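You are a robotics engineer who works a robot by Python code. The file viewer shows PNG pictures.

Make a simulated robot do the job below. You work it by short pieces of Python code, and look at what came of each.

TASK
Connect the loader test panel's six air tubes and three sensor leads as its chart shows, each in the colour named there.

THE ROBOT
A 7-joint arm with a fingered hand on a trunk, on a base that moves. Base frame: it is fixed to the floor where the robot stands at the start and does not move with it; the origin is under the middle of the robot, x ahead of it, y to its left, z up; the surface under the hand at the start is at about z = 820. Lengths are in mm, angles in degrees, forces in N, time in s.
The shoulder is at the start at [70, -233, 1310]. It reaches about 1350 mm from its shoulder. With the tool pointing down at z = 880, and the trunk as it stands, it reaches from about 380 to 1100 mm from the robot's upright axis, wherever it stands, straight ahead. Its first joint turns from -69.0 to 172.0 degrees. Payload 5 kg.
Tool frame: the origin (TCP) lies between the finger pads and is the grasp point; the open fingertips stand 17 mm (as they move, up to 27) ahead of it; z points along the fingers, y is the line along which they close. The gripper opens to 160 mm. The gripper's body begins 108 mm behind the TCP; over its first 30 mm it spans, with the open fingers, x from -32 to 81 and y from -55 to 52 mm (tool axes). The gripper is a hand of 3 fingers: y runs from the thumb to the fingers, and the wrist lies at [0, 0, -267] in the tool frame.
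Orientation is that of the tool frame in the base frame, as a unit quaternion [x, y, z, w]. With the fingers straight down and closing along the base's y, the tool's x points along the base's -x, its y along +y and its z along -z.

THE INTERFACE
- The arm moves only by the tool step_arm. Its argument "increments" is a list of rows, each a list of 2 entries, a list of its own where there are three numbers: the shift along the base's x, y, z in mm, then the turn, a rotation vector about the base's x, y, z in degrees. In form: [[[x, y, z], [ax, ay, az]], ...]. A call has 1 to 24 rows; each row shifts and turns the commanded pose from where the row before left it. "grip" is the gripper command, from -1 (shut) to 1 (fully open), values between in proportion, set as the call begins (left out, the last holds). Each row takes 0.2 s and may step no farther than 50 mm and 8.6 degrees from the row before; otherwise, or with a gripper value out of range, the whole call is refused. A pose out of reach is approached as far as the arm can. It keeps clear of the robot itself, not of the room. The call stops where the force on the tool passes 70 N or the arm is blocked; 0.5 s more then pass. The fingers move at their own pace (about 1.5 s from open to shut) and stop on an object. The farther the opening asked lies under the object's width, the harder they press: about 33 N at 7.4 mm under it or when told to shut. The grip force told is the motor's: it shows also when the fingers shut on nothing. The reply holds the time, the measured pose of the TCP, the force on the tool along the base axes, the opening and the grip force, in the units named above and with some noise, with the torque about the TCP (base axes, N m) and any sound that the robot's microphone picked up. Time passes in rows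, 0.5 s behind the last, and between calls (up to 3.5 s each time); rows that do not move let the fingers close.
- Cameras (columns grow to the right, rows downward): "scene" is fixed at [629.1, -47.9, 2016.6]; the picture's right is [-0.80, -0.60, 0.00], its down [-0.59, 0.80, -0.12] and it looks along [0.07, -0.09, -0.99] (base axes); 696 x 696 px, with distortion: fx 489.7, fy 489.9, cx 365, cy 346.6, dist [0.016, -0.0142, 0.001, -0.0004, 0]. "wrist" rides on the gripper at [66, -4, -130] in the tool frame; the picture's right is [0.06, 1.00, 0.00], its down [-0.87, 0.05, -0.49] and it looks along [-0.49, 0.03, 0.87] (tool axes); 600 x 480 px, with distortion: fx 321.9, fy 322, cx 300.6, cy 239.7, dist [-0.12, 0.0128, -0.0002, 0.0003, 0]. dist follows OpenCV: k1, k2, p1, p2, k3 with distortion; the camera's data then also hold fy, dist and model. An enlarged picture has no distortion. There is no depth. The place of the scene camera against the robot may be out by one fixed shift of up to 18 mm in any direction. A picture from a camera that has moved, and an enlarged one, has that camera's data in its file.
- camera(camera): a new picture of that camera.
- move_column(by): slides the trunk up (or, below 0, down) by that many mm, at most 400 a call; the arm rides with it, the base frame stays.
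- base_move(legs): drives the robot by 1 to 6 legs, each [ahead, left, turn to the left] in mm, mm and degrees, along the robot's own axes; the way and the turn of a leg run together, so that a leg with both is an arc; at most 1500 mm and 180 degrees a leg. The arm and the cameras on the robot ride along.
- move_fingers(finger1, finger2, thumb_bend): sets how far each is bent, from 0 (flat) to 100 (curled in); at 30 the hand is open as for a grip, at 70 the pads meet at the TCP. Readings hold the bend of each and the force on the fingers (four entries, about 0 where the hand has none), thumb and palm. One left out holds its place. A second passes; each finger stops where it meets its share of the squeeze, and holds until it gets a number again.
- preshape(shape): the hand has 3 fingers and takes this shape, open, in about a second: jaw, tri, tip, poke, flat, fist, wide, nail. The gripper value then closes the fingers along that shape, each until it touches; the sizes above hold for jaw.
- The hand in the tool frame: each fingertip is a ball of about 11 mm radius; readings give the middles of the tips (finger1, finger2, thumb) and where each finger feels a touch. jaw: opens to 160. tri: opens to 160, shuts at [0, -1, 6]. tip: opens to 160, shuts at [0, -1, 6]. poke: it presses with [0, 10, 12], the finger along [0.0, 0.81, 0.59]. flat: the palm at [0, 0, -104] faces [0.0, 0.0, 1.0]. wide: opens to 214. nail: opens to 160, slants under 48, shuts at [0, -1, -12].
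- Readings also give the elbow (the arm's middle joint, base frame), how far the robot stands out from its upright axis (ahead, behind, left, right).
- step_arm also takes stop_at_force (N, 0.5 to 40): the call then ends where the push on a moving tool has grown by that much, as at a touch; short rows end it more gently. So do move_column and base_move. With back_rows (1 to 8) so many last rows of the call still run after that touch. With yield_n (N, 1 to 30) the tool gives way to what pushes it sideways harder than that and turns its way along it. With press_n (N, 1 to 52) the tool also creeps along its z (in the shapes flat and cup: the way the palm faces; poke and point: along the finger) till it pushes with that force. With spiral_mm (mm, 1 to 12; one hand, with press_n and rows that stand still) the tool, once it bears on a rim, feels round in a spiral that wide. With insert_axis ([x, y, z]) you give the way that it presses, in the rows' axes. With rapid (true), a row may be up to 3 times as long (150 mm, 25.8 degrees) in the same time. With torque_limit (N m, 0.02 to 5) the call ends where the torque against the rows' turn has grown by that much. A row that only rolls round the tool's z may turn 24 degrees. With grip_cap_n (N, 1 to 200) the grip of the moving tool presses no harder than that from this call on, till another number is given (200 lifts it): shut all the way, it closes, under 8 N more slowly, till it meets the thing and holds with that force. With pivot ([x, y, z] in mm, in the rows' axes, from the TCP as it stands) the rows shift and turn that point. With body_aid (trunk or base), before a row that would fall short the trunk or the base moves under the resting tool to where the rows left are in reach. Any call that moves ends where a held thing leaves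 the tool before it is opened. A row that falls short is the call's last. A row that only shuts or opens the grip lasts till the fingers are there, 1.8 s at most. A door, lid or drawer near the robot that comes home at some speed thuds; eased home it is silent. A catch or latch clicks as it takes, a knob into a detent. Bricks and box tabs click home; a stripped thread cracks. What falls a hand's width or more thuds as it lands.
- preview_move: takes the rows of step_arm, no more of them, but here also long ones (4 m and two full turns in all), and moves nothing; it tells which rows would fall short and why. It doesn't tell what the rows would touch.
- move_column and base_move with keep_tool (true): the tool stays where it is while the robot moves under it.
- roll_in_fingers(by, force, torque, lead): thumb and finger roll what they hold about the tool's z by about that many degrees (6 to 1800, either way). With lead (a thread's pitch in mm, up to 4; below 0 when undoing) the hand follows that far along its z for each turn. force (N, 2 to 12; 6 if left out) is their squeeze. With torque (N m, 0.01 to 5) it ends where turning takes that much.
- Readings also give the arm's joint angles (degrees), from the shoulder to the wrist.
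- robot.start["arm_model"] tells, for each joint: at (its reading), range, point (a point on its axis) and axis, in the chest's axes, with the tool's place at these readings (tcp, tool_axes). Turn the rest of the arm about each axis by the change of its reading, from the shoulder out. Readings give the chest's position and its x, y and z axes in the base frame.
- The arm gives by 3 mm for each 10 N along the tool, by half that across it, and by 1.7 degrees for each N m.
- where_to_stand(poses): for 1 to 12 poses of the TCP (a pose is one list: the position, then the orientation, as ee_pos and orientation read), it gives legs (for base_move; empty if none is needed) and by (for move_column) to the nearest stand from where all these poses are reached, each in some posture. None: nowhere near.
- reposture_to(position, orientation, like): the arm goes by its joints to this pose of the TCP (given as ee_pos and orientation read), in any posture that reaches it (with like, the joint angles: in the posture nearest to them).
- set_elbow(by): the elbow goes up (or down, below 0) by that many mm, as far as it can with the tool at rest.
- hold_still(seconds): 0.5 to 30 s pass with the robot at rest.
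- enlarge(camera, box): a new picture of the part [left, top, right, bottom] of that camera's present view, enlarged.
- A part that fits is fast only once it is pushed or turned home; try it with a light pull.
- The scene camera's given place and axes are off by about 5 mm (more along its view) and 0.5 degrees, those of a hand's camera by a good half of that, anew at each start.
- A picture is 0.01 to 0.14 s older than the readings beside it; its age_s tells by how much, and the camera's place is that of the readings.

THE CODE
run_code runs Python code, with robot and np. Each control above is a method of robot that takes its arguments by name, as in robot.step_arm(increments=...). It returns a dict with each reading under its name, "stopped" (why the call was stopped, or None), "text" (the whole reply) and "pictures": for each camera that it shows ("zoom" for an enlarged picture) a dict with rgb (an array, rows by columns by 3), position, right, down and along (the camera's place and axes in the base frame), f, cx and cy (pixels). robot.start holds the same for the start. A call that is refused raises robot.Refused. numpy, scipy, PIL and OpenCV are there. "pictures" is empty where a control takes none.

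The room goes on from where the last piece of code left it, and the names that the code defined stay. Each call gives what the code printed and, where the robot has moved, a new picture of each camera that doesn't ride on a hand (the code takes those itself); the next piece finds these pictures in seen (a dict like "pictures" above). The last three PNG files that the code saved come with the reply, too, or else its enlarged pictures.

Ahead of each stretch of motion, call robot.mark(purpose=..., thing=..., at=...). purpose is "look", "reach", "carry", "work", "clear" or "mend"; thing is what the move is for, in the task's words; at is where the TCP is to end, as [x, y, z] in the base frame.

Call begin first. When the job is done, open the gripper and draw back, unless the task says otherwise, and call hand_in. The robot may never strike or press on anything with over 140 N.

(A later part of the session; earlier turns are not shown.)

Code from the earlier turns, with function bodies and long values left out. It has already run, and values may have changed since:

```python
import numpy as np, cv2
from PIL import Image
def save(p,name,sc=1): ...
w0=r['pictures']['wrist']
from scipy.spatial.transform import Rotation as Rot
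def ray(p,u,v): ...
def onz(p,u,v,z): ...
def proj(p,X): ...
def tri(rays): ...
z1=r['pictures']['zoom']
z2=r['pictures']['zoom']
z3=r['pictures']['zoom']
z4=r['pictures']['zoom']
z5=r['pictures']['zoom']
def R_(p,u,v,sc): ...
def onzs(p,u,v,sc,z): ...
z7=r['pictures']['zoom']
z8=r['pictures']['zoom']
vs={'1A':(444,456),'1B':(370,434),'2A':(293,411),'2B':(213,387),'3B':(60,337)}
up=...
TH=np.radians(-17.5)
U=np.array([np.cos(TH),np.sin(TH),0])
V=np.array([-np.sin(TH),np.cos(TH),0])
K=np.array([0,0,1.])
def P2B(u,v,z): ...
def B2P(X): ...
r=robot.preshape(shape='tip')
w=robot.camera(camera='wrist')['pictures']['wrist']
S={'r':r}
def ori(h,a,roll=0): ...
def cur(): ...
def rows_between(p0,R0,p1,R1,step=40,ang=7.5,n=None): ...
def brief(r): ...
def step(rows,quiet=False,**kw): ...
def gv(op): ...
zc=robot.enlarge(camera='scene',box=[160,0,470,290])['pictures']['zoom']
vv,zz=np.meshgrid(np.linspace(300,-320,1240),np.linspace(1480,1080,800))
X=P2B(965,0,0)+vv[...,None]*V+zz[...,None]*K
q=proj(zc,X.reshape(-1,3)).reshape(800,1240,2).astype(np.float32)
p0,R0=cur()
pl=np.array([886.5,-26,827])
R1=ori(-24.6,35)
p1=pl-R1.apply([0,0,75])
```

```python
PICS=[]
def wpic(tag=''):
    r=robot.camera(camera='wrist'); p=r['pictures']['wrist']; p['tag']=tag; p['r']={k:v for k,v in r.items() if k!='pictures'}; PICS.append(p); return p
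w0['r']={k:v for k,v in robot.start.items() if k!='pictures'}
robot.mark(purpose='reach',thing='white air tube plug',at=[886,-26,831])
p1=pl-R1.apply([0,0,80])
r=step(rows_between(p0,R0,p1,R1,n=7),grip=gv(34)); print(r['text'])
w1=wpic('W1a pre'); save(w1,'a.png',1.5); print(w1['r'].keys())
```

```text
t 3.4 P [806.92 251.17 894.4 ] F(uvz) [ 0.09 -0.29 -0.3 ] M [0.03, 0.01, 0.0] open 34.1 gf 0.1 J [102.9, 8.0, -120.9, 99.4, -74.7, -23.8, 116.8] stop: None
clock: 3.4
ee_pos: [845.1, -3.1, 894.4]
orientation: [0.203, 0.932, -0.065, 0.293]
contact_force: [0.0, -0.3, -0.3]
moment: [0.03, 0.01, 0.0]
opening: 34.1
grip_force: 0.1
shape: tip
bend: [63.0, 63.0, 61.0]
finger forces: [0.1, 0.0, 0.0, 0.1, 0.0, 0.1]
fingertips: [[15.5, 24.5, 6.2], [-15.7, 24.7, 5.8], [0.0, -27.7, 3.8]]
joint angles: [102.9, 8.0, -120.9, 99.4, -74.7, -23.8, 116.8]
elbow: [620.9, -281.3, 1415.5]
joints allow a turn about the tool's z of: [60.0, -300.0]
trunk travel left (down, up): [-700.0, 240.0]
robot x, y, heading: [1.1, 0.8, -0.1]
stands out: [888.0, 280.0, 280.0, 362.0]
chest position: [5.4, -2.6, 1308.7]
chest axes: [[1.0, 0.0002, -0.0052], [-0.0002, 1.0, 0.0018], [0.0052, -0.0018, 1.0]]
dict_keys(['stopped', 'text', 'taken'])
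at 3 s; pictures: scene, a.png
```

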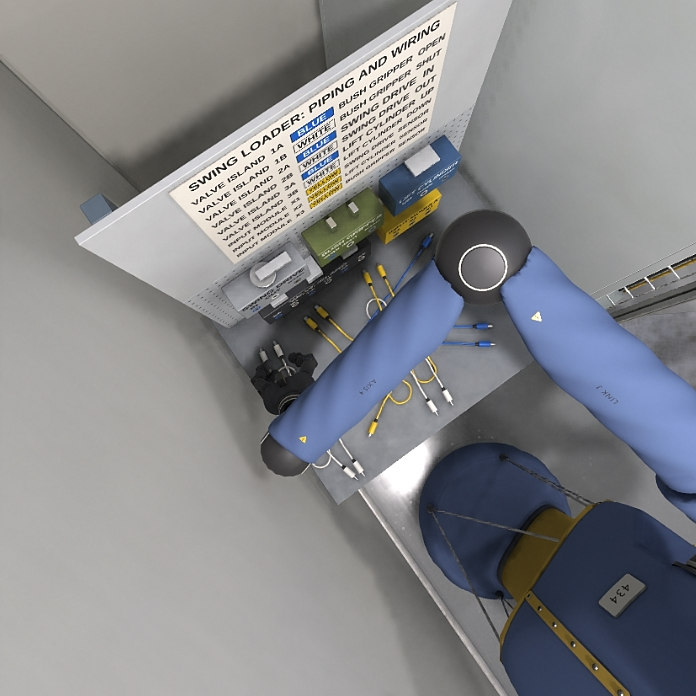

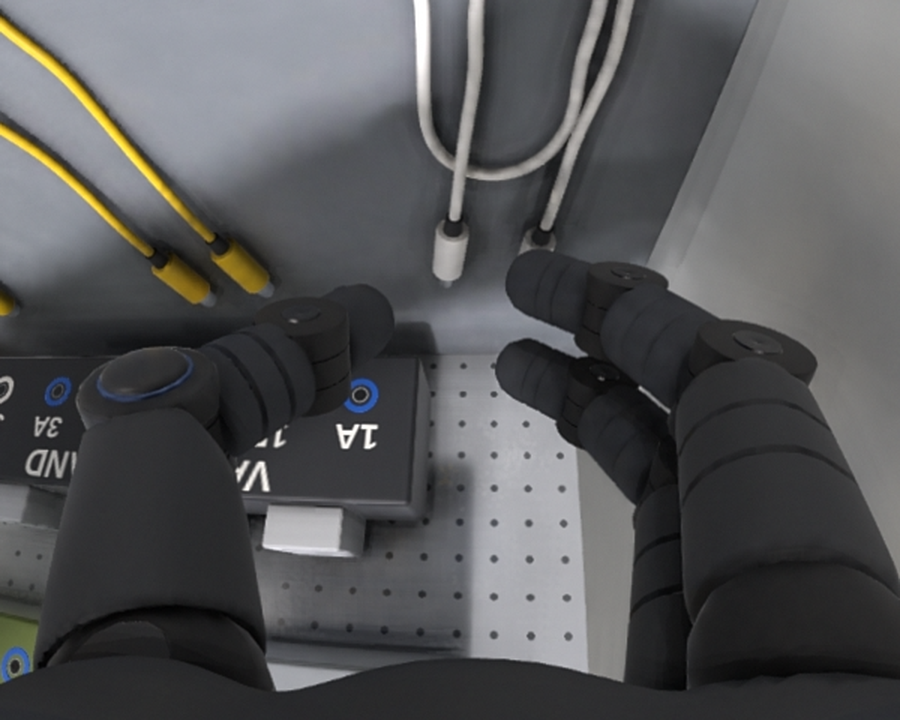

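```python
def toolcam(p,r):
    R=Rot.from_quat(r['orientation']);t=np.array(r['ee_pos'])
    q={k:v for k,v in p.items()}
    q['position']=R.inv().apply(np.array(p['position'])-t)
    for k in ('right','down','along'): q[k]=R.inv().apply(np.array(p[k]))
    return q
w1['r']=S['r']
c1=toolcam(w1,S['r']); c0=toolcam(w0,robot.start)
for c in (c0,c1): print(c['position'],c['right'],c['down'],c['along'])
print((proj(c1,S['r']['fingertips'])+.5)*1.5-.5)
def onx(c,u,v,x):
    o,d=R_(c,u,v,1.5); return o+d*(x-o[0])/d[0]
for x in (27,29,31):
    print('f1',x,onx(c1,628,272,x),onx(c1,755,342,x+1),'| open',onx(c0,785,294,x),onx(c0,835,367,x+1))
for x in (12,14,16):
    print('th',x,onx(c1,303,317,x),onx(c1,138,372,x+2),'| open',onx(c0,135,312,x),onx(c0,103,382,x+2))
za=robot.enlarge(camera='wrist',box=[280,120,600,376])['pictures']['zoom']; save(za,'a.png',1.6)
zb=robot.enlarge(camera='scene',box=[235,325,335,425])['pictures']['zoom']; save(zb,'b.png',1.3)
zs1=robot.enlarge(camera='scene',box=[245,170,455,380])['pictures']['zoom']; save(zs1,'c.png',1.5)
```

```text
[  66.46   -3.9  -131.47] [ 0.06  1.   -0.  ] [-0.87  0.05 -0.49] [-0.49  0.03  0.87]
[  66.43   -4.56 -130.91] [ 0.06  1.   -0.  ] [-0.87  0.05 -0.49] [-0.49  0.03  0.87]
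[[535.22 287.75]
 [522.3  376.29]
 [362.18 327.63]]
f1 27 [27.   46.28 -7.63] [ 28.    59.28 -49.02] | open [ 27.    89.7  -15.56] [ 28.    72.23 -58.32]
f1 29 [ 29.    43.7  -13.89] [ 30.    55.96 -53.28] | open [ 29.    84.95 -21.44] [ 30.    68.28 -62.13]
f1 31 [ 31.    41.12 -20.14] [ 32.    52.64 -57.54] | open [ 31.    80.21 -27.31] [ 32.    64.32 -65.93]
th 12 [ 12.   -39.93 -16.06] [ 14.   -65.56 -50.32] | open [ 12.   -85.66 -18.46] [ 14.   -70.33 -55.37]
th 14 [ 14.   -38.63 -20.28] [ 16.   -63.23 -53.4 ] | open [ 14.   -82.66 -22.61] [ 16.   -67.8  -58.27]
th 16 [ 16.   -37.33 -24.5 ] [ 18.   -60.9  -56.47] | open [ 16.   -79.65 -26.76] [ 18.   -65.26 -61.17]
at 3 s; pictures: a.png, b.png, c.png
```

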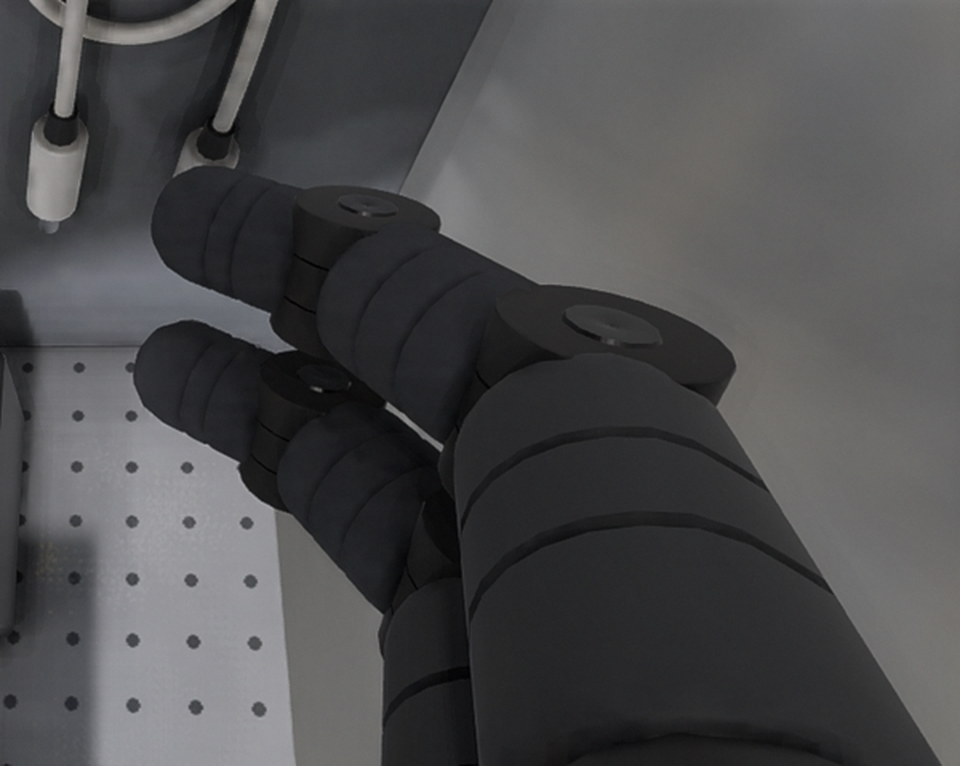

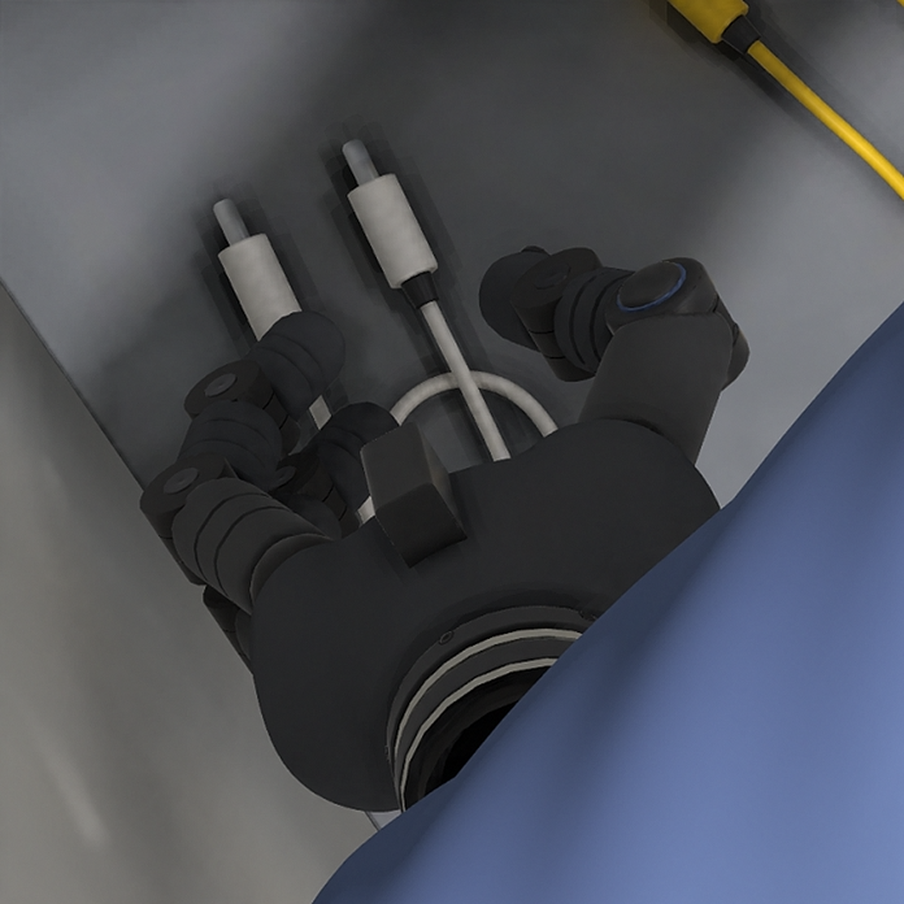

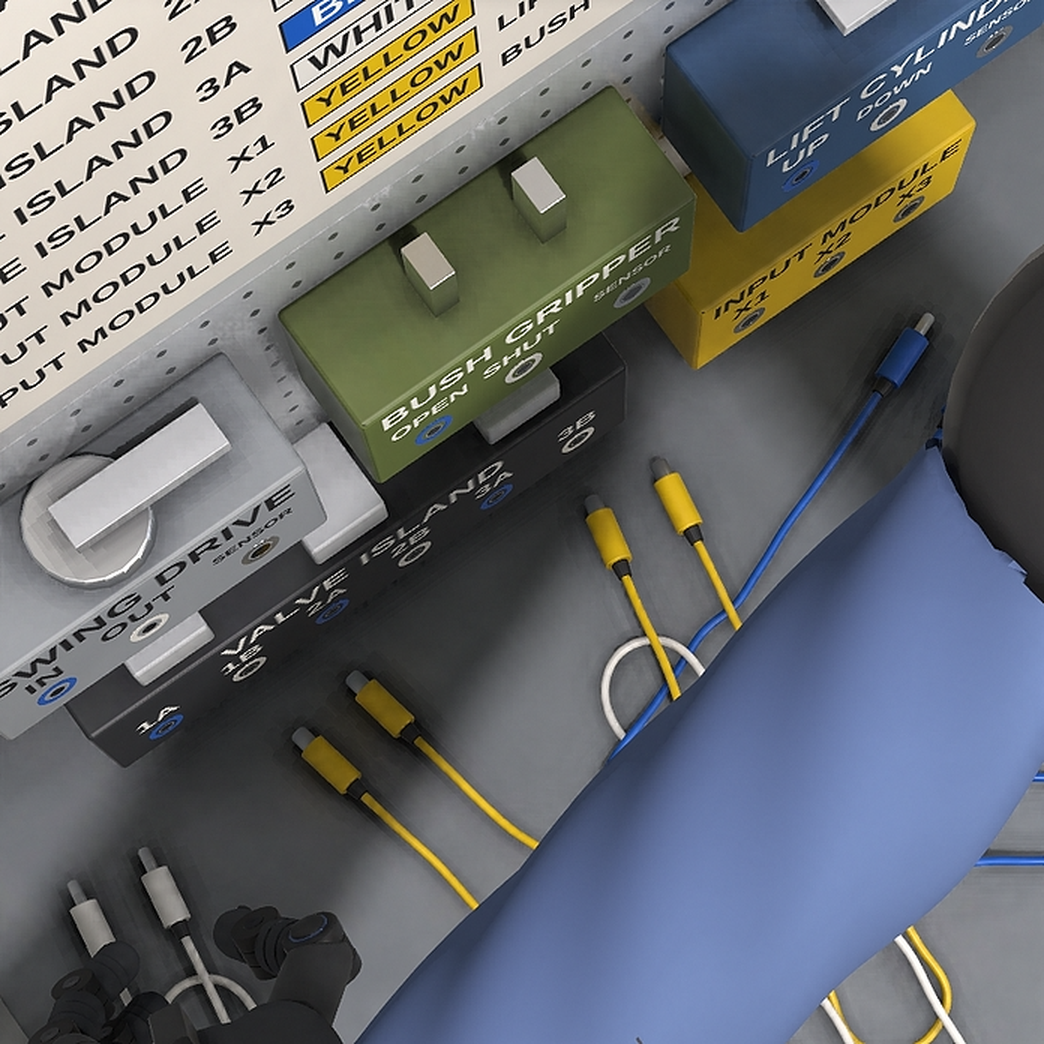

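```python
zw1=robot.enlarge(camera='wrist',box=[80,110,380,350])['pictures']['zoom']; save(zw1,'b.png',1.6)
def fing(**kw):
    r=robot.move_fingers(**kw); S['r']=r
    print('t',r['clock'],'bend',r['bend'],'tips',r['fingertips'],'ff',r['finger forces'],'gf',r['grip_force'],'F(uvz)',B2P(r['contact_force']),'stop',r['stopped'])
    return r
r=fing(finger2=100); print(r['text'])
w2=wpic(); w2['r']=S['r']; save(w2,'a.png',1.5)
save(robot.enlarge(camera='scene',box=[235,325,335,425])['pictures']['zoom'],'c.png',1.3)
```

```text
t 4.7 bend [61.0, 89.0, 61.0] tips [[15.5, 27.3, 6.0], [-15.0, -22.9, -26.3], [0.2, -30.0, 4.3]] ff [0.0, 0.0, 0.1, 0.0, 0.0, 0.0] gf 0.1 F(uvz) [ 0.47 -0.17  0.1 ] stop None
clock: 4.7
ee_pos: [845.1, -3.5, 894.3]
orientation: [0.203, 0.932, -0.065, 0.293]
contact_force: [0.4, -0.3, 0.1]
mean force: [0.08, -0.07, 0.19]
moment: [-0.04, 0.01, 0.0]
opening: 44.2
grip_force: 0.1
shape: fingers
bend: [61.0, 89.0, 61.0]
finger forces: [0.0, 0.0, 0.1, 0.0, 0.0, 0.0]
fingertips: [[15.5, 27.3, 6.0], [-15.0, -22.9, -26.3], [0.2, -30.0, 4.3]]
joint angles: [102.9, 8.0, -120.9, 99.4, -74.7, -23.8, 116.8]
elbow: [620.9, -281.3, 1415.5]
trunk travel left (down, up): [-700.0, 240.0]
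robot x, y, heading: [1.1, 0.8, -0.1]
stands out: [869.0, 280.0, 280.0, 362.0]
chest position: [5.3, -2.7, 1308.7]
chest axes: [[1.0, 0.0, -0.0052], [0.0, 1.0, 0.0018], [0.0052, -0.0018, 1.0]]
at 5 s; pictures: scene, b.png, a.png, c.png
```

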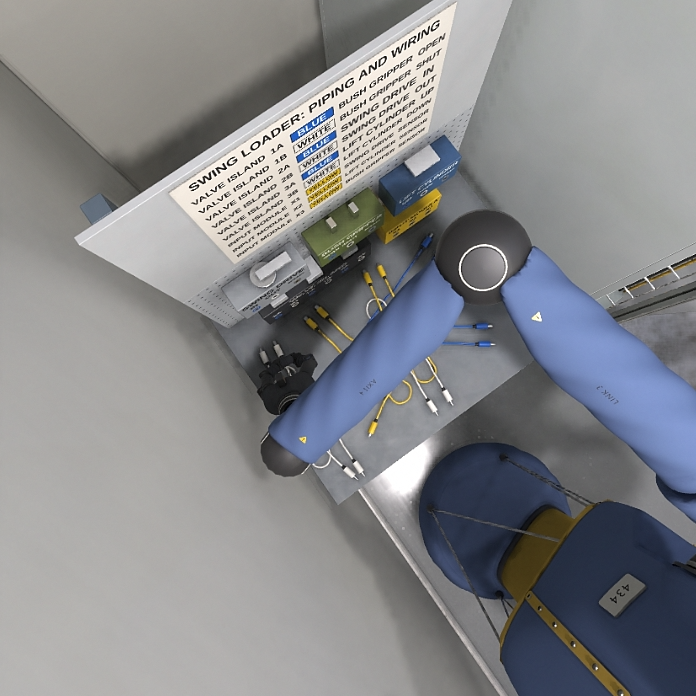

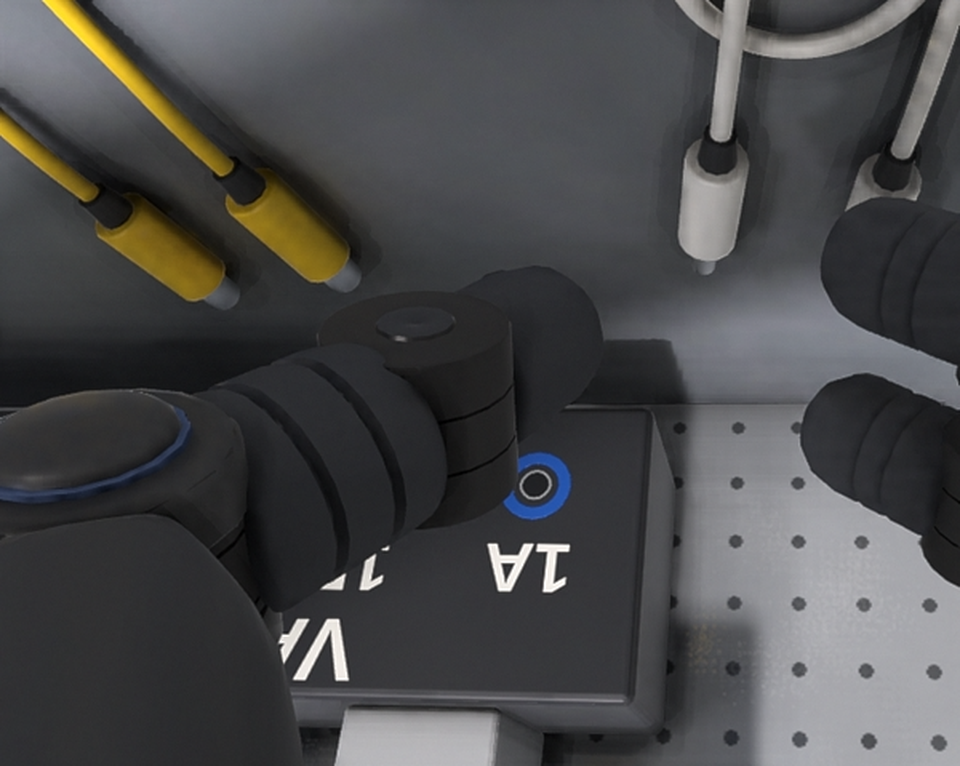

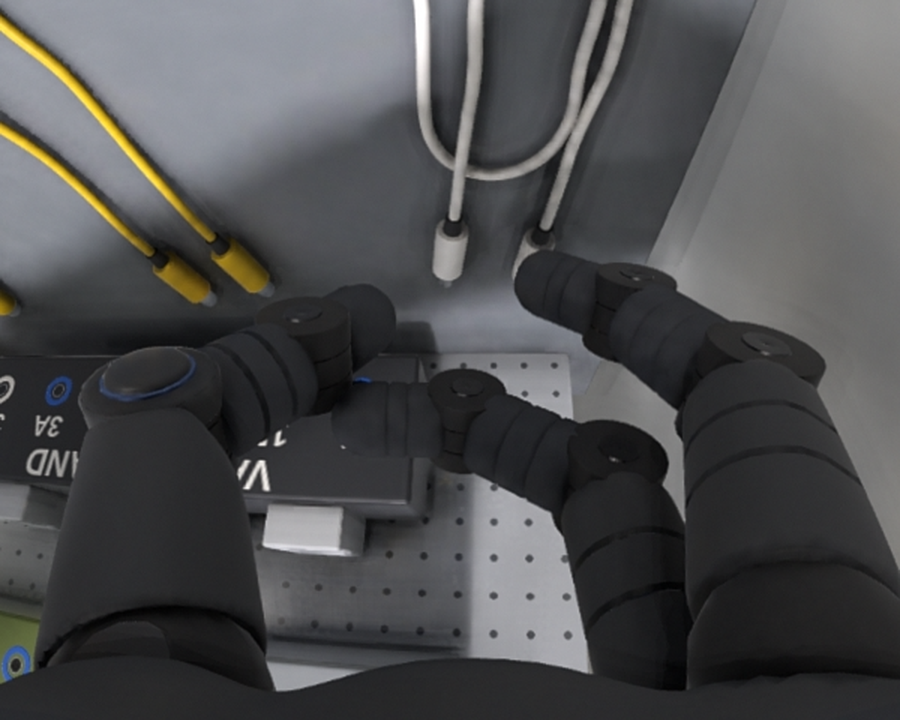

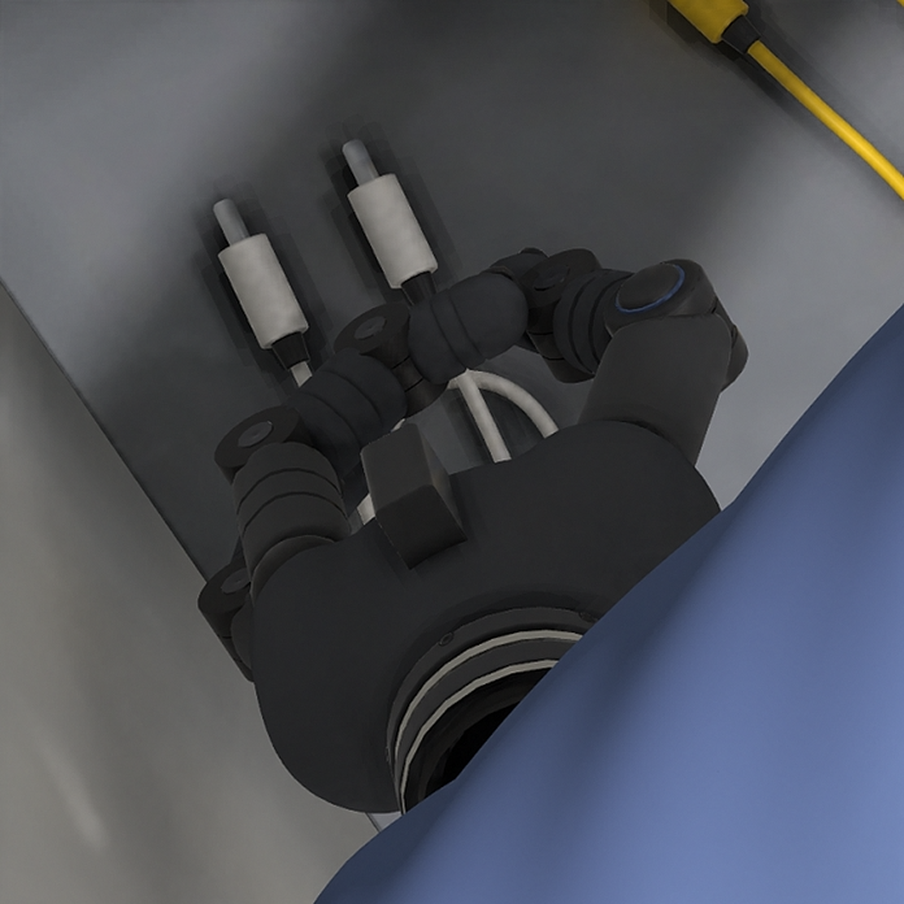

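```python
c2=toolcam(w2,S['r'])
print(onx(c2,462,390,-2),onx(c2,617,457,-1))
r=fing(finger2=100,thumb_bend=50)
w3=wpic(); w3['r']=S['r']; save(w3,'a.png',1.5)
save(robot.enlarge(camera='scene',box=[235,325,335,425])['pictures']['zoom'],'c.png',1.3)
```

```text
[ -2.     2.92 -25.41] [ -1.    36.52 -50.91]
t 5.6 bend [61.0, 99.0, 43.0] tips [[15.5, 27.3, 6.0], [-15.7, -26.1, -50.8], [0.7, -41.0, -0.7]] ff [0.1, 0.1, 0.1, 0.0, 0.1, 0.0] gf 0.1 F(uvz) [-0.31  0.32  0.7 ] stop None
at 6 s; pictures: scene, a.png, c.png
```

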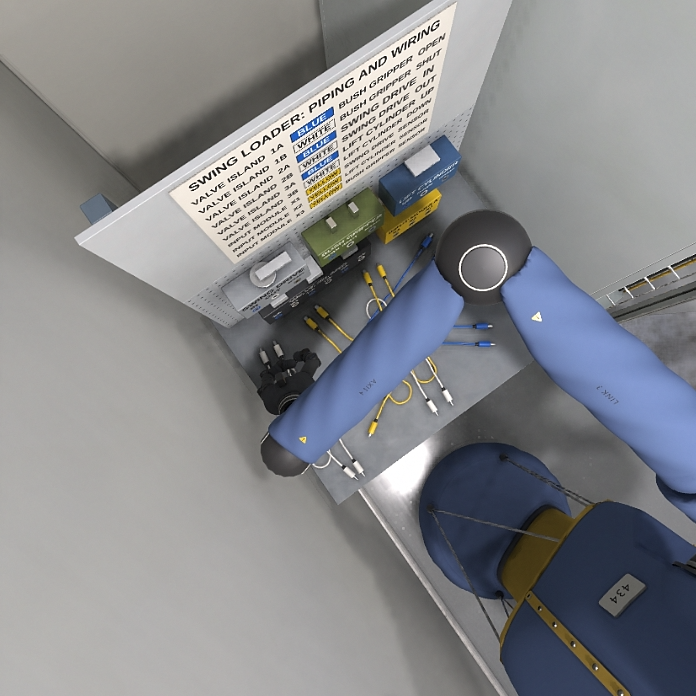

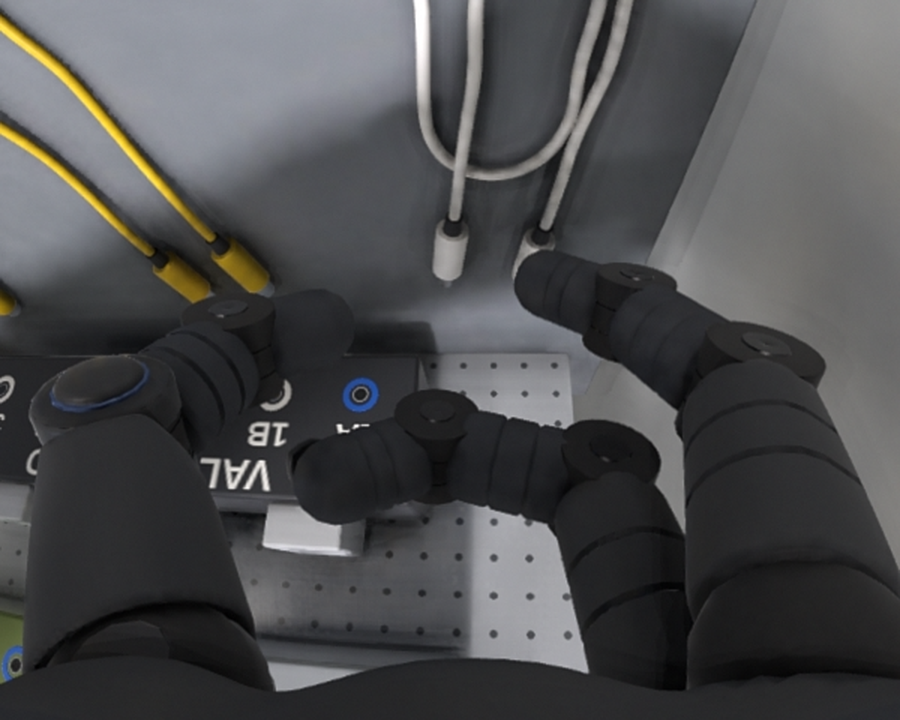

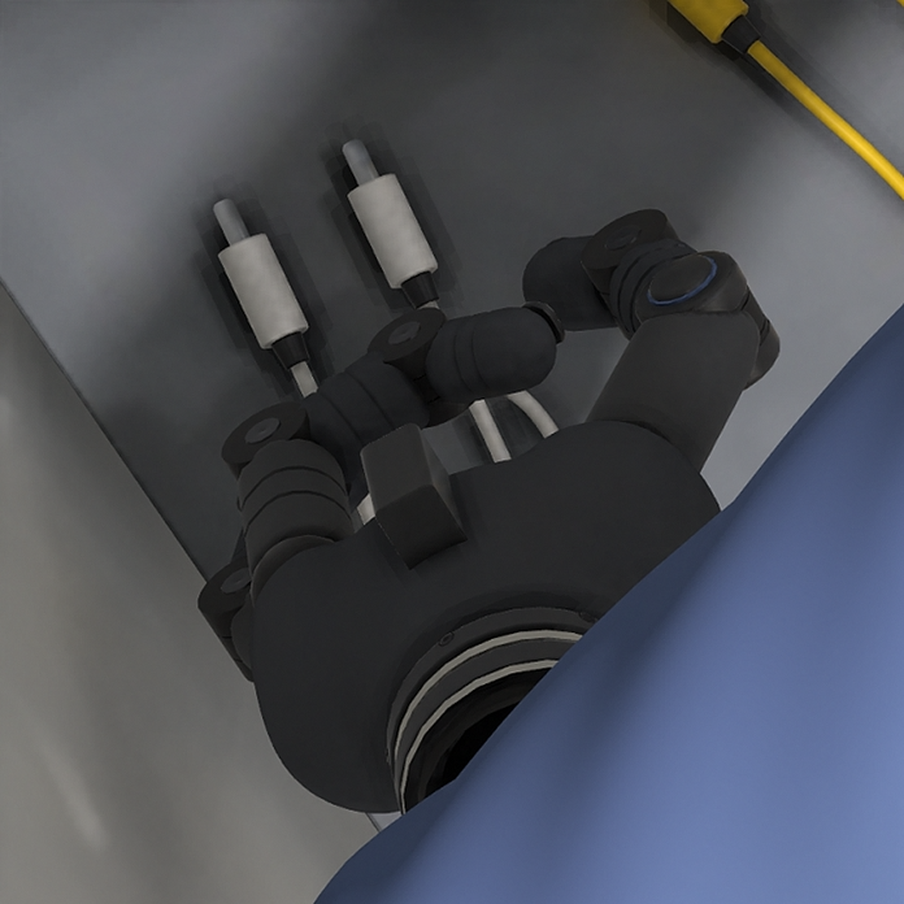

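```python
r=fing(finger1=64,thumb_bend=65)
w4=wpic(); w4['r']=S['r']; save(w4,'a.png',1.5)
print('1A',[ (B2P(x[0]),x[1]) for x in [tri([R_(z4,397,570,1.5),R_(zw1,535,485,1.6)])]])
print('W1a boot end',tri([R_(z4,690,293,1.5),R_(zw1,721,137,1.6)]))
print('Y1b boot end',tri([R_(z4,287,180,1.5),R_(zw1,227,168,1.6)]))
print('Y1a boot end',tri([R_(z4,136,158,1.5),R_(zw1,92,193,1.6)]))
print('3A/3B, OPEN',[ (B2P(x[0]),x[1]) for x in [tri([R_(w0,0,597,1.5),R_(w1,15,666,1.5)])]])
```

```text
t 6.5 bend [64.0, 100.0, 66.0] tips [[15.0, 23.1, 5.3], [-14.9, -24.7, -53.2], [0.2, -12.5, -4.3]] ff [0.0, 0.1, 0.0, 0.0, 0.1, 0.1] gf 0.1 F(uvz) [ 0.22 -0.35  0.2 ] stop None
1A [(array([908.93, 194.43, 872.67]), [1.0574434149686012, 1.0574434149684648])]
W1a boot end (array([864.31, -12.82, 826.59]), [1.3498023468967717, 1.3498023468969709])
Y1b boot end (array([ 838.64, -121.68,  825.48]), [0.8996291921668986, 0.8996291921669934])
Y1a boot end (array([ 834.93, -159.97,  825.44]), [0.7657564656026399, 0.7657564656031067])
3A/3B, OPEN [(array([ 906.12,   30.94, 1023.05]), [0.47449734978142544, 0.4744973497811391])]
at 7 s; pictures: scene, a.png
```

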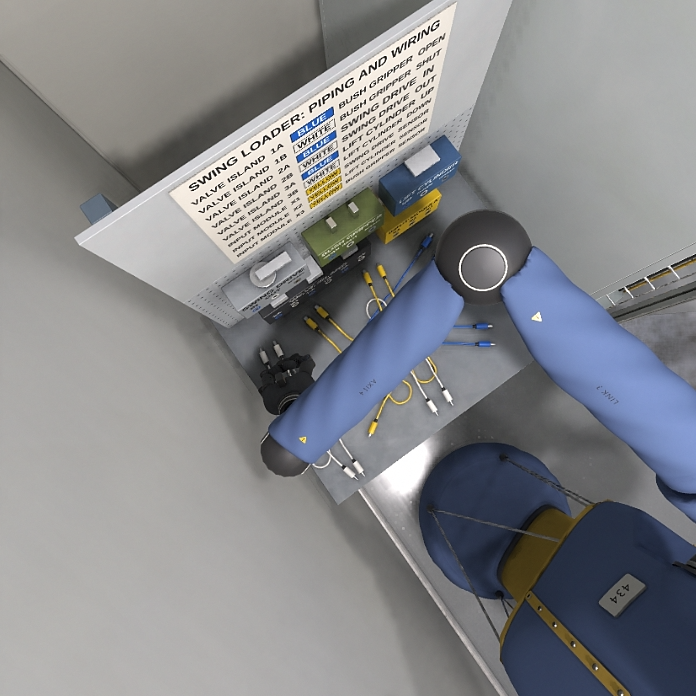

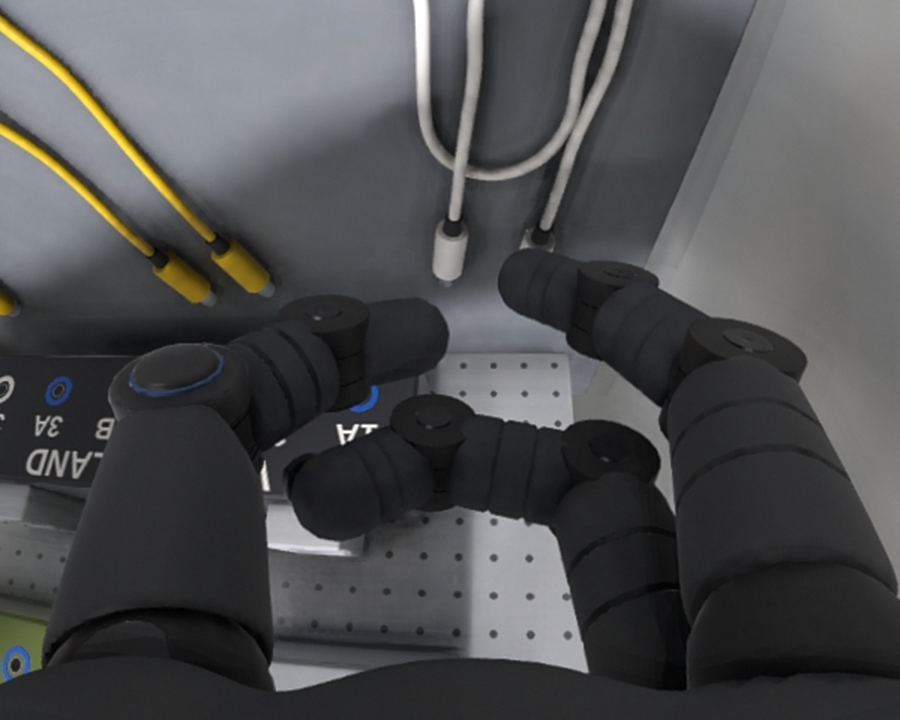

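```python
from scipy import ndimage as ndi
from scipy.optimize import least_squares, minimize
def samp(p,X):
    q=proj(p,X.reshape(-1,3)).astype(np.float32).reshape(X.shape[:-1]+(2,))
    return cv2.remap(np.asarray(p['rgb']),q[...,0],q[...,1],cv2.INTER_CUBIC)
def facepatch(p,u,v,z,hw=20,hh=20,s=8):
    vv,zz=np.meshgrid(v-np.arange(-hw*s,hw*s+1)/s,z-np.arange(-hh*s,hh*s+1)/s)
    return samp(p,u*U+vv[...,None]*V+zz[...,None]*K)
def topview(p,u0,u1,v0,v1,z=826,s=2):
    vv,uu=np.meshgrid(np.arange(v1,v0,-1/s),np.arange(u1,u0,-1/s))
    return samp(p,uu[...,None]*U+vv[...,None]*V+z*K)
def ringfit(im,s=8,search=7,rmin=3,rmax=12.5):
    g=ndi.gaussian_filter(im.astype(float),(1.5,1.5,0)); c=(np.array(im.shape[:2])-1)/2
    gy,gx=np.gradient(g,axis=(0,1))
    rr=np.arange(rmin*s,rmax*s,1.5); th=np.linspace(0,2*np.pi,48,endpoint=False)
    cs,sn=np.cos(th),np.sin(th)
    gx=gx.astype(np.float32);gy=gy.astype(np.float32)
    def sc(d):
        x=(c[1]+d[0]+rr[:,None]*cs).astype(np.float32); y=(c[0]+d[1]+rr[:,None]*sn).astype(np.float32)
        a=cv2.remap(gx,x,y,cv2.INTER_LINEAR)*cs[None,:,None]+cv2.remap(gy,x,y,cv2.INTER_LINEAR)*sn[None,:,None]
        a=np.sign(a)*np.sqrt(np.abs(a))
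        return -np.sum(a.mean(1)**2)
    G=np.arange(-search*s,search*s+1,4)
    best=min(((sc((a,b)),a,b) for a in G for b in G))
    o=minimize(sc,best[1:],method='Nelder-Mead',options=dict(xatol=.1,fatol=1e-3,initial_simplex=np.array(best[1:])+np.array([[0,0],[2,0],[0,2.]])))
    return o.x/s,-o.fun
def findsock(p,u,v,z,search=7):
    im=facepatch(p,u,v,z); d,q=ringfit(im,search=search)
    X=P2B(u,v-d[0],z-d[1]); im=im.copy(); cv2.circle(im,(int(160+d[0]*8),int(160+d[1]*8)),84,(255,0,0),1); cv2.circle(im,(int(160+d[0]*8),int(160+d[1]*8)),2,(255,0,0),-1)
    return X,q,im
ZS=[robot.enlarge(camera='scene',box=b)['pictures']['zoom'] for b in ([235,235,351,351],[300,185,416,301],[360,150,476,266])]
o=[facepatch(z,909,-20,950,330,130,2) for z in (zs1,)]
Image.fromarray(o[0]).save('a.png')
sc_=robot.enlarge(camera='scene',box=[215,200,565,550])['pictures']['zoom']
Image.fromarray(topview(sc_,440,1000,-400,330,s=1.6)).save('b.png')
Image.fromarray(np.vstack([facepatch(w,909,100,950,200,130,2) for w in (w0,w3)])).save('c.png')
```

```text
at 7 s; pictures: a.png, b.png, c.png
```

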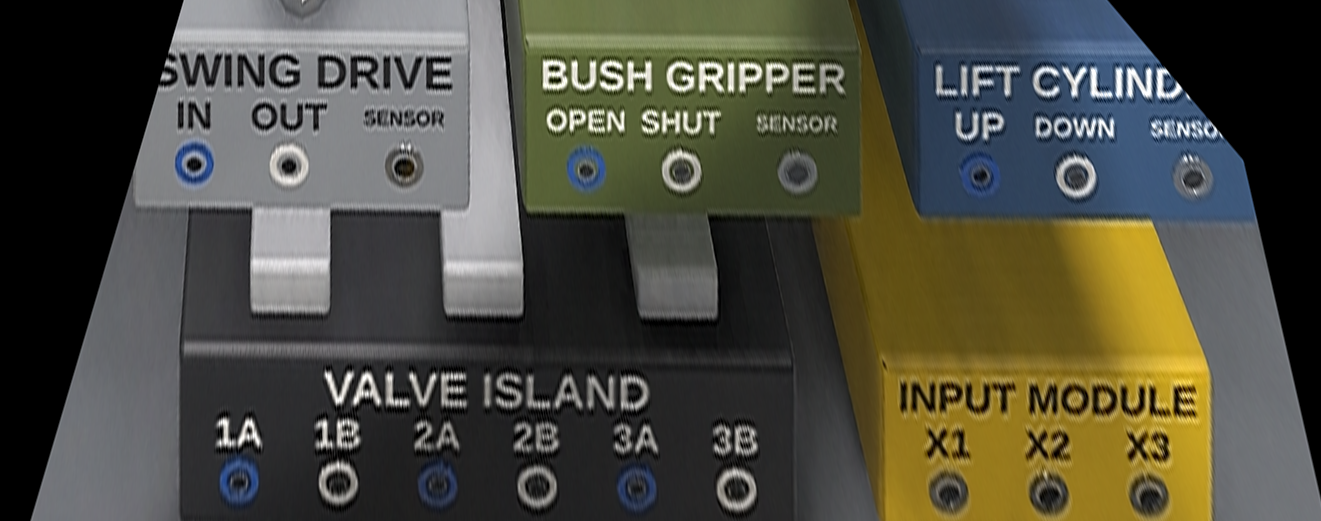

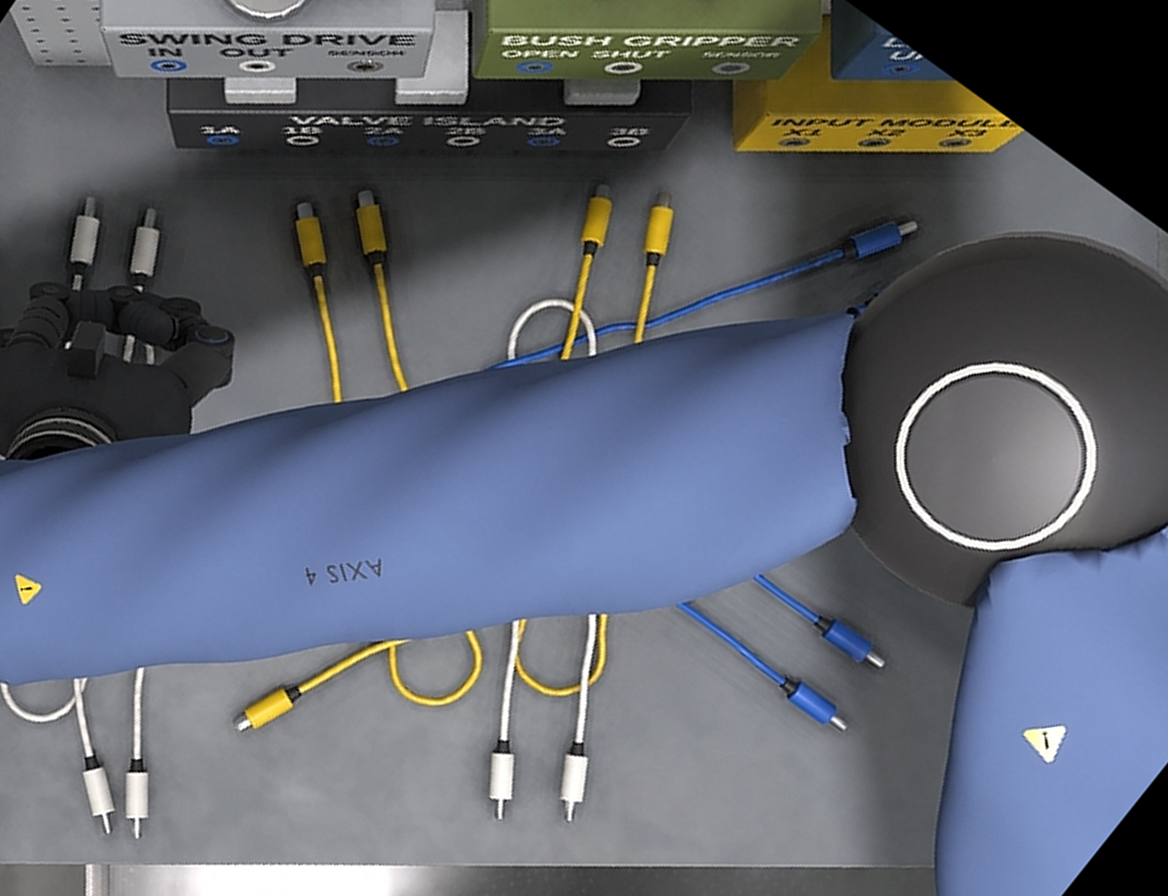

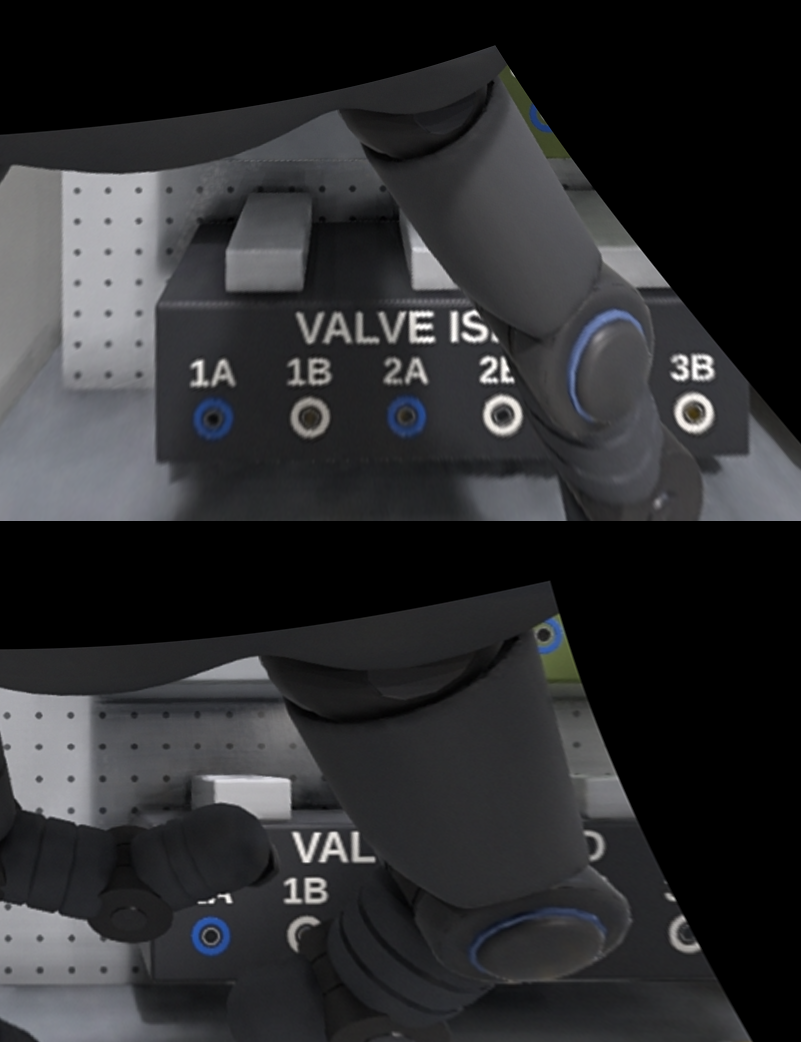

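```python
px=dict(IN=(194,163),OUT=(289,165),SS=(404,166),OPEN=(586,170),SHUT=(681,171),GS=(797,173),UP=(981,175),DOWN=(1076,176),LS=(1192,178))
px.update({'1A':(239,482),'1B':(338,483),'2A':(437,485),'2B':(537,486),'3A':(637,488),'3B':(736,489),'X1':(948,493),'X2':(1049,494),'X3':(1148,495)})
NAMES=list(px); UPPER=NAMES[:9]
OBS=[]  # (cam kind, view id, position, Rcam, landmark, dir in cam, sigma(rad))
def camR(p): 
    M=np.stack([p['right'],p['down'],p['along']],1); u_,_,vt=np.linalg.svd(M); return u_@vt
def addobs(kind,vid,p,name,X,sig):
    o=np.array(p['position'],float); Rc=camR(p); d=Rc.T@(X-o); d/=np.linalg.norm(d)
    OBS.append((kind,vid,o,Rc,name,d,sig))
tiles=[]
for n,(x,y) in px.items():
    v=310-x/2; z=1080-y/2
    best=None
    for zz in ZS:
        q=proj(zz,P2B(909,v,z))[0]; m=min(q[0],q[1],696-q[0],696-q[1])
        if best is None or m>best[0]: best=(m,zz)
    X,q,im=findsock(best[1],909,v,z,search=2); tiles.append(im[40:280:2,40:280:2]); addobs('s','s',best[1],n,X,0.00025)
for vid,p,lst in (('w0',w0,[('1A',213,418),('1B',310,416),('2A',406,415),('2B',502,414),('3B',694,412)]),('w3',w3,[('1A',211,415),('1B',306,414),('OPEN',544,114)]),('w1',w1,[('3A',592,412)])):
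    for n,x,y in lst:
        X,q,im=findsock(p,909,300-x/2,1080-y/2,search=3); tiles.append(im[40:280:2,40:280:2]); addobs('w',vid,p,n,X,0.001)
while len(tiles)%9: tiles.append(tiles[0]*0)
Image.fromarray(np.vstack([np.hstack(tiles[i:i+9]) for i in range(0,len(tiles),9)])).save('a.png')
def addpt(kind,vid,p,name,u,v,sc,sig):
    o,d=R_(p,u,v,sc); addobs(kind,vid,p,name,o+d*100,sig)
addpt('w','w0',z4,'tW1a',690,293,1.5,.002); addpt('w','w1',zw1,'tW1a',721,137,1.6,.002); addpt('s','s',zb,'tW1a',427,302,1.3,.0005)
addpt('w','w0',z4,'tY1b',287,180,1.5,.002); addpt('w','w1',zw1,'tY1b',227,168,1.6,.002); addpt('s','s',zs1,'tY1b',363,797,1.5,.0006)
addpt('w','w0',z4,'tY1a',136,158,1.5,.002); addpt('w','w1',zw1,'tY1a',92,193,1.6,.002); addpt('s','s',zs1,'tY1a',418,740,1.5,.0006)
addpt('w','w0',z5,'tB1a',340,127,1.5,.002); addpt('s','s',z8,'tB1a',750,356,1.5,.0006)
addpt('w','w0',z5,'tB1b',218,412,1.5,.002); addpt('s','s',z8,'tB1b',693,263,1.5,.0006)
addpt('w','w0',z7,'tY3a',433,610,1.6,.002); addpt('s','s',zs1,'tY3a',626,575,1.5,.0006)
addpt('w','w0',z7,'tY3b',289,535,1.6,.002); addpt('s','s',zs1,'tY3b',698,541,1.5,.0006)
CAL={}
def sockpos(c,n):
    th=np.radians(c['yaw']); Uu=np.array([np.cos(th),np.sin(th),0]); Vv=np.array([-np.sin(th),np.cos(th),0])
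    return P2B(c['u'],0,0)+c['v'][n]*Vv+K*(c['zu'] if n in UPPER else c['zl'])
EXTRA=[]
def bundle(verbose=True):
    pts=sorted({o[4] for o in OBS if o[4] not in NAMES}); vids=sorted({o[1] for o in OBS if o[0]=='w'})
    x0=[0]*12+[-17.5,909,873,1023,826]+[310-px[n][0]/2 for n in NAMES]
    for n in pts:
        o=[o for o in OBS if o[4]==n][0]; d=o[3]@o[5]; X=o[2]+d*(826-o[2][2])/d[2]; x0+=[X[0],X[1]]
    n0=len(x0); x0+=[0]*(6*len(vids))
    def unpack(x):
        c=dict(sr=x[0:3],st=x[3:6],wr=x[6:9],wt=x[9:12],yaw=x[12],u=x[13],zl=x[14],zu=x[15],zt=x[16],v=dict(zip(NAMES,x[17:35])))
        c['pts']={n:np.array([x[35+2*i],x[36+2*i],x[16]]) for i,n in enumerate(pts)}
        c['views']={n:x[n0+6*i:n0+6*i+6] for i,n in enumerate(vids)}
        return c
    def res(x):
        c=unpack(x); out=[]
        Rs=Rot.from_rotvec(np.radians(c['sr'])).as_matrix()
        Rv={n:Rot.from_rotvec(np.radians(c['wr']+e[:3])).as_matrix() for n,e in c['views'].items()}
        SP={n:sockpos(c,n) for n in NAMES}
        for kind,vid,o,Rc,n,d,sig in OBS:
            X=SP[n] if n in NAMES else c['pts'][n]
            if kind=='s': Y=Rs.T@(Rc.T@(X-o)-c['st'])
            else: Y=Rv[vid].T@(Rc.T@(X-o)-c['wt']-c['views'][vid][3:])
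            out.append((Y/np.linalg.norm(Y)-d)/sig)
        out+= [c['sr']/.5,c['st']/12,c['wr']/.3,c['wt']/2.5]
        for e in c['views'].values(): out+=[e[:3]/.08,e[3:]/.3]
        for f in EXTRA: out.append(np.atleast_1d(f(c)))
        return np.concatenate(out)
    s=least_squares(res,np.array(x0,float),loss='soft_l1',f_scale=2,x_scale='jac'); c=unpack(s.x); CAL.update(c)
    sd=np.sqrt(np.diag(np.linalg.pinv(s.jac.T@s.jac)))
    if verbose:
        for k in ('sr','st','wr','wt','yaw','u','zl','zu','zt'): print(k,np.round(c[k],2),end='; ')
        print('\nsd',sd[:18]); print({n:round(float(v),1) for n,v in c['v'].items()})
        e=np.linalg.norm(s.fun[:3*len(OBS)].reshape(-1,3),axis=1); print('rms',np.sqrt((e**2).mean()),[(o[1],o[4],round(float(x),1)) for o,x in zip(OBS,e) if x>2.2])
    return c
c=bundle(); print(c['pts'])
```

```text
sr [ 0.13 -0.45 -0.22]; st [ 1.24 -3.86 -2.82]; wr [-0.22  0.08  0.36]; wt [-1.27  0.92 -1.69]; yaw -17.53; u 910.19; zl 873.99; zu 1025.27; zt 826.72; 
sd [0.2  0.22 0.26 4.74 4.54 7.78 0.23 0.18 0.21 2.26 2.09 1.88 0.28 1.01 2.19 1.99 2.35 2.46]
{'IN': 214.6, 'OUT': 168.2, 'SS': 111.8, 'OPEN': 23.2, 'SHUT': -23.1, 'GS': -79.4, 'UP': -167.8, 'DOWN': -214.0, 'LS': -270.2, '1A': 193.0, '1B': 144.7, '2A': 96.4, '2B': 48.1, '3A': -0.3, '3B': -48.4, 'X1': -151.0, 'X2': -199.3, 'X3': -247.4}
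rms 0.49538657416958987 []
{'tB1a': array([687.57, -63.86, 826.72]), 'tB1b': array([723.22, -77.72, 826.72]), 'tW1a': array([866.76, -13.65, 826.72]), 'tY1a': array([ 834.95, -160.68,  826.72]), 'tY1b': array([ 839.  , -122.24,  826.72]), 'tY3a': array([ 802.  , -289.98,  826.72]), 'tY3b': array([ 783.31, -324.98,  826.72])}
at 7 s; pictures: a.png
```

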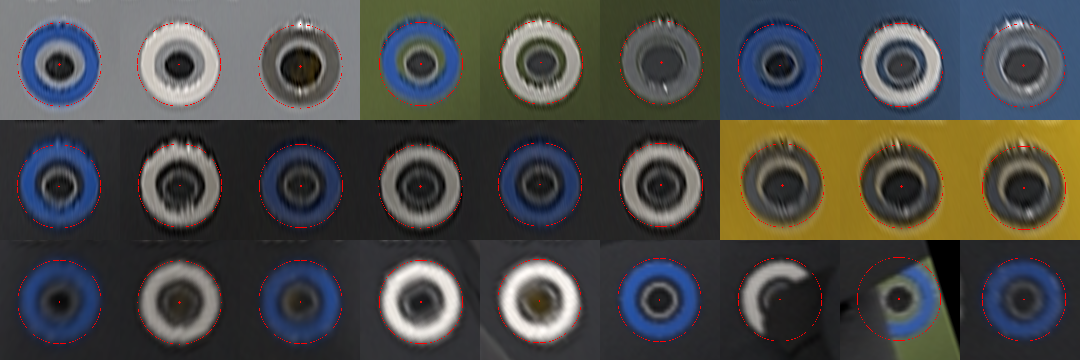

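```python
EXTRA[:]=[lambda c:(c['v']['1A']-c['v']['3B']-240)/0.7]
c=bundle()
r=fing(finger1=71,thumb_bend=56)
w5=wpic(); w5['r']=S['r']; save(w5,'a.png',1.5)
c5=toolcam(w5,S['r']); print((proj(c5,S['r']['fingertips'])+.5)*1.5-.5)
```

```text
sr [ 0.09 -0.48 -0.24]; st [ 0.47 -4.98  2.19]; wr [-0.25  0.11  0.34]; wt [-1.22  1.74 -0.92]; yaw -17.52; u 910.29; zl 874.94; zu 1025.54; zt 827.82; 
sd [0.19 0.22 0.26 4.63 4.27 3.54 0.23 0.18 0.21 2.25 1.84 1.51 0.28 1.   1.8  1.96 1.84 2.45]
{'IN': 214.7, 'OUT': 168.6, 'SS': 112.5, 'OPEN': 24.3, 'SHUT': -21.7, 'GS': -77.7, 'UP': -165.6, 'DOWN': -211.6, 'LS': -267.4, '1A': 193.4, '1B': 145.3, '2A': 97.2, '2B': 49.2, '3A': 1.1, '3B': -46.8, 'X1': -148.8, 'X2': -196.8, 'X3': -244.7}
rms 0.49654290792496136 []
t 7.4 bend [71.0, 100.0, 58.0] tips [[15.4, 8.1, 4.7], [-14.9, -24.7, -53.2], [0.5, -29.9, -1.3]] ff [0.1, 0.1, 0.1, 0.0, 0.1, 0.0] gf 0.0 F(uvz) [-1.22  0.56  1.  ] stop None
[[481.71 286.57]
 [338.39 498.5 ]
 [352.24 333.23]]
at 7 s; pictures: scene, a.png
```

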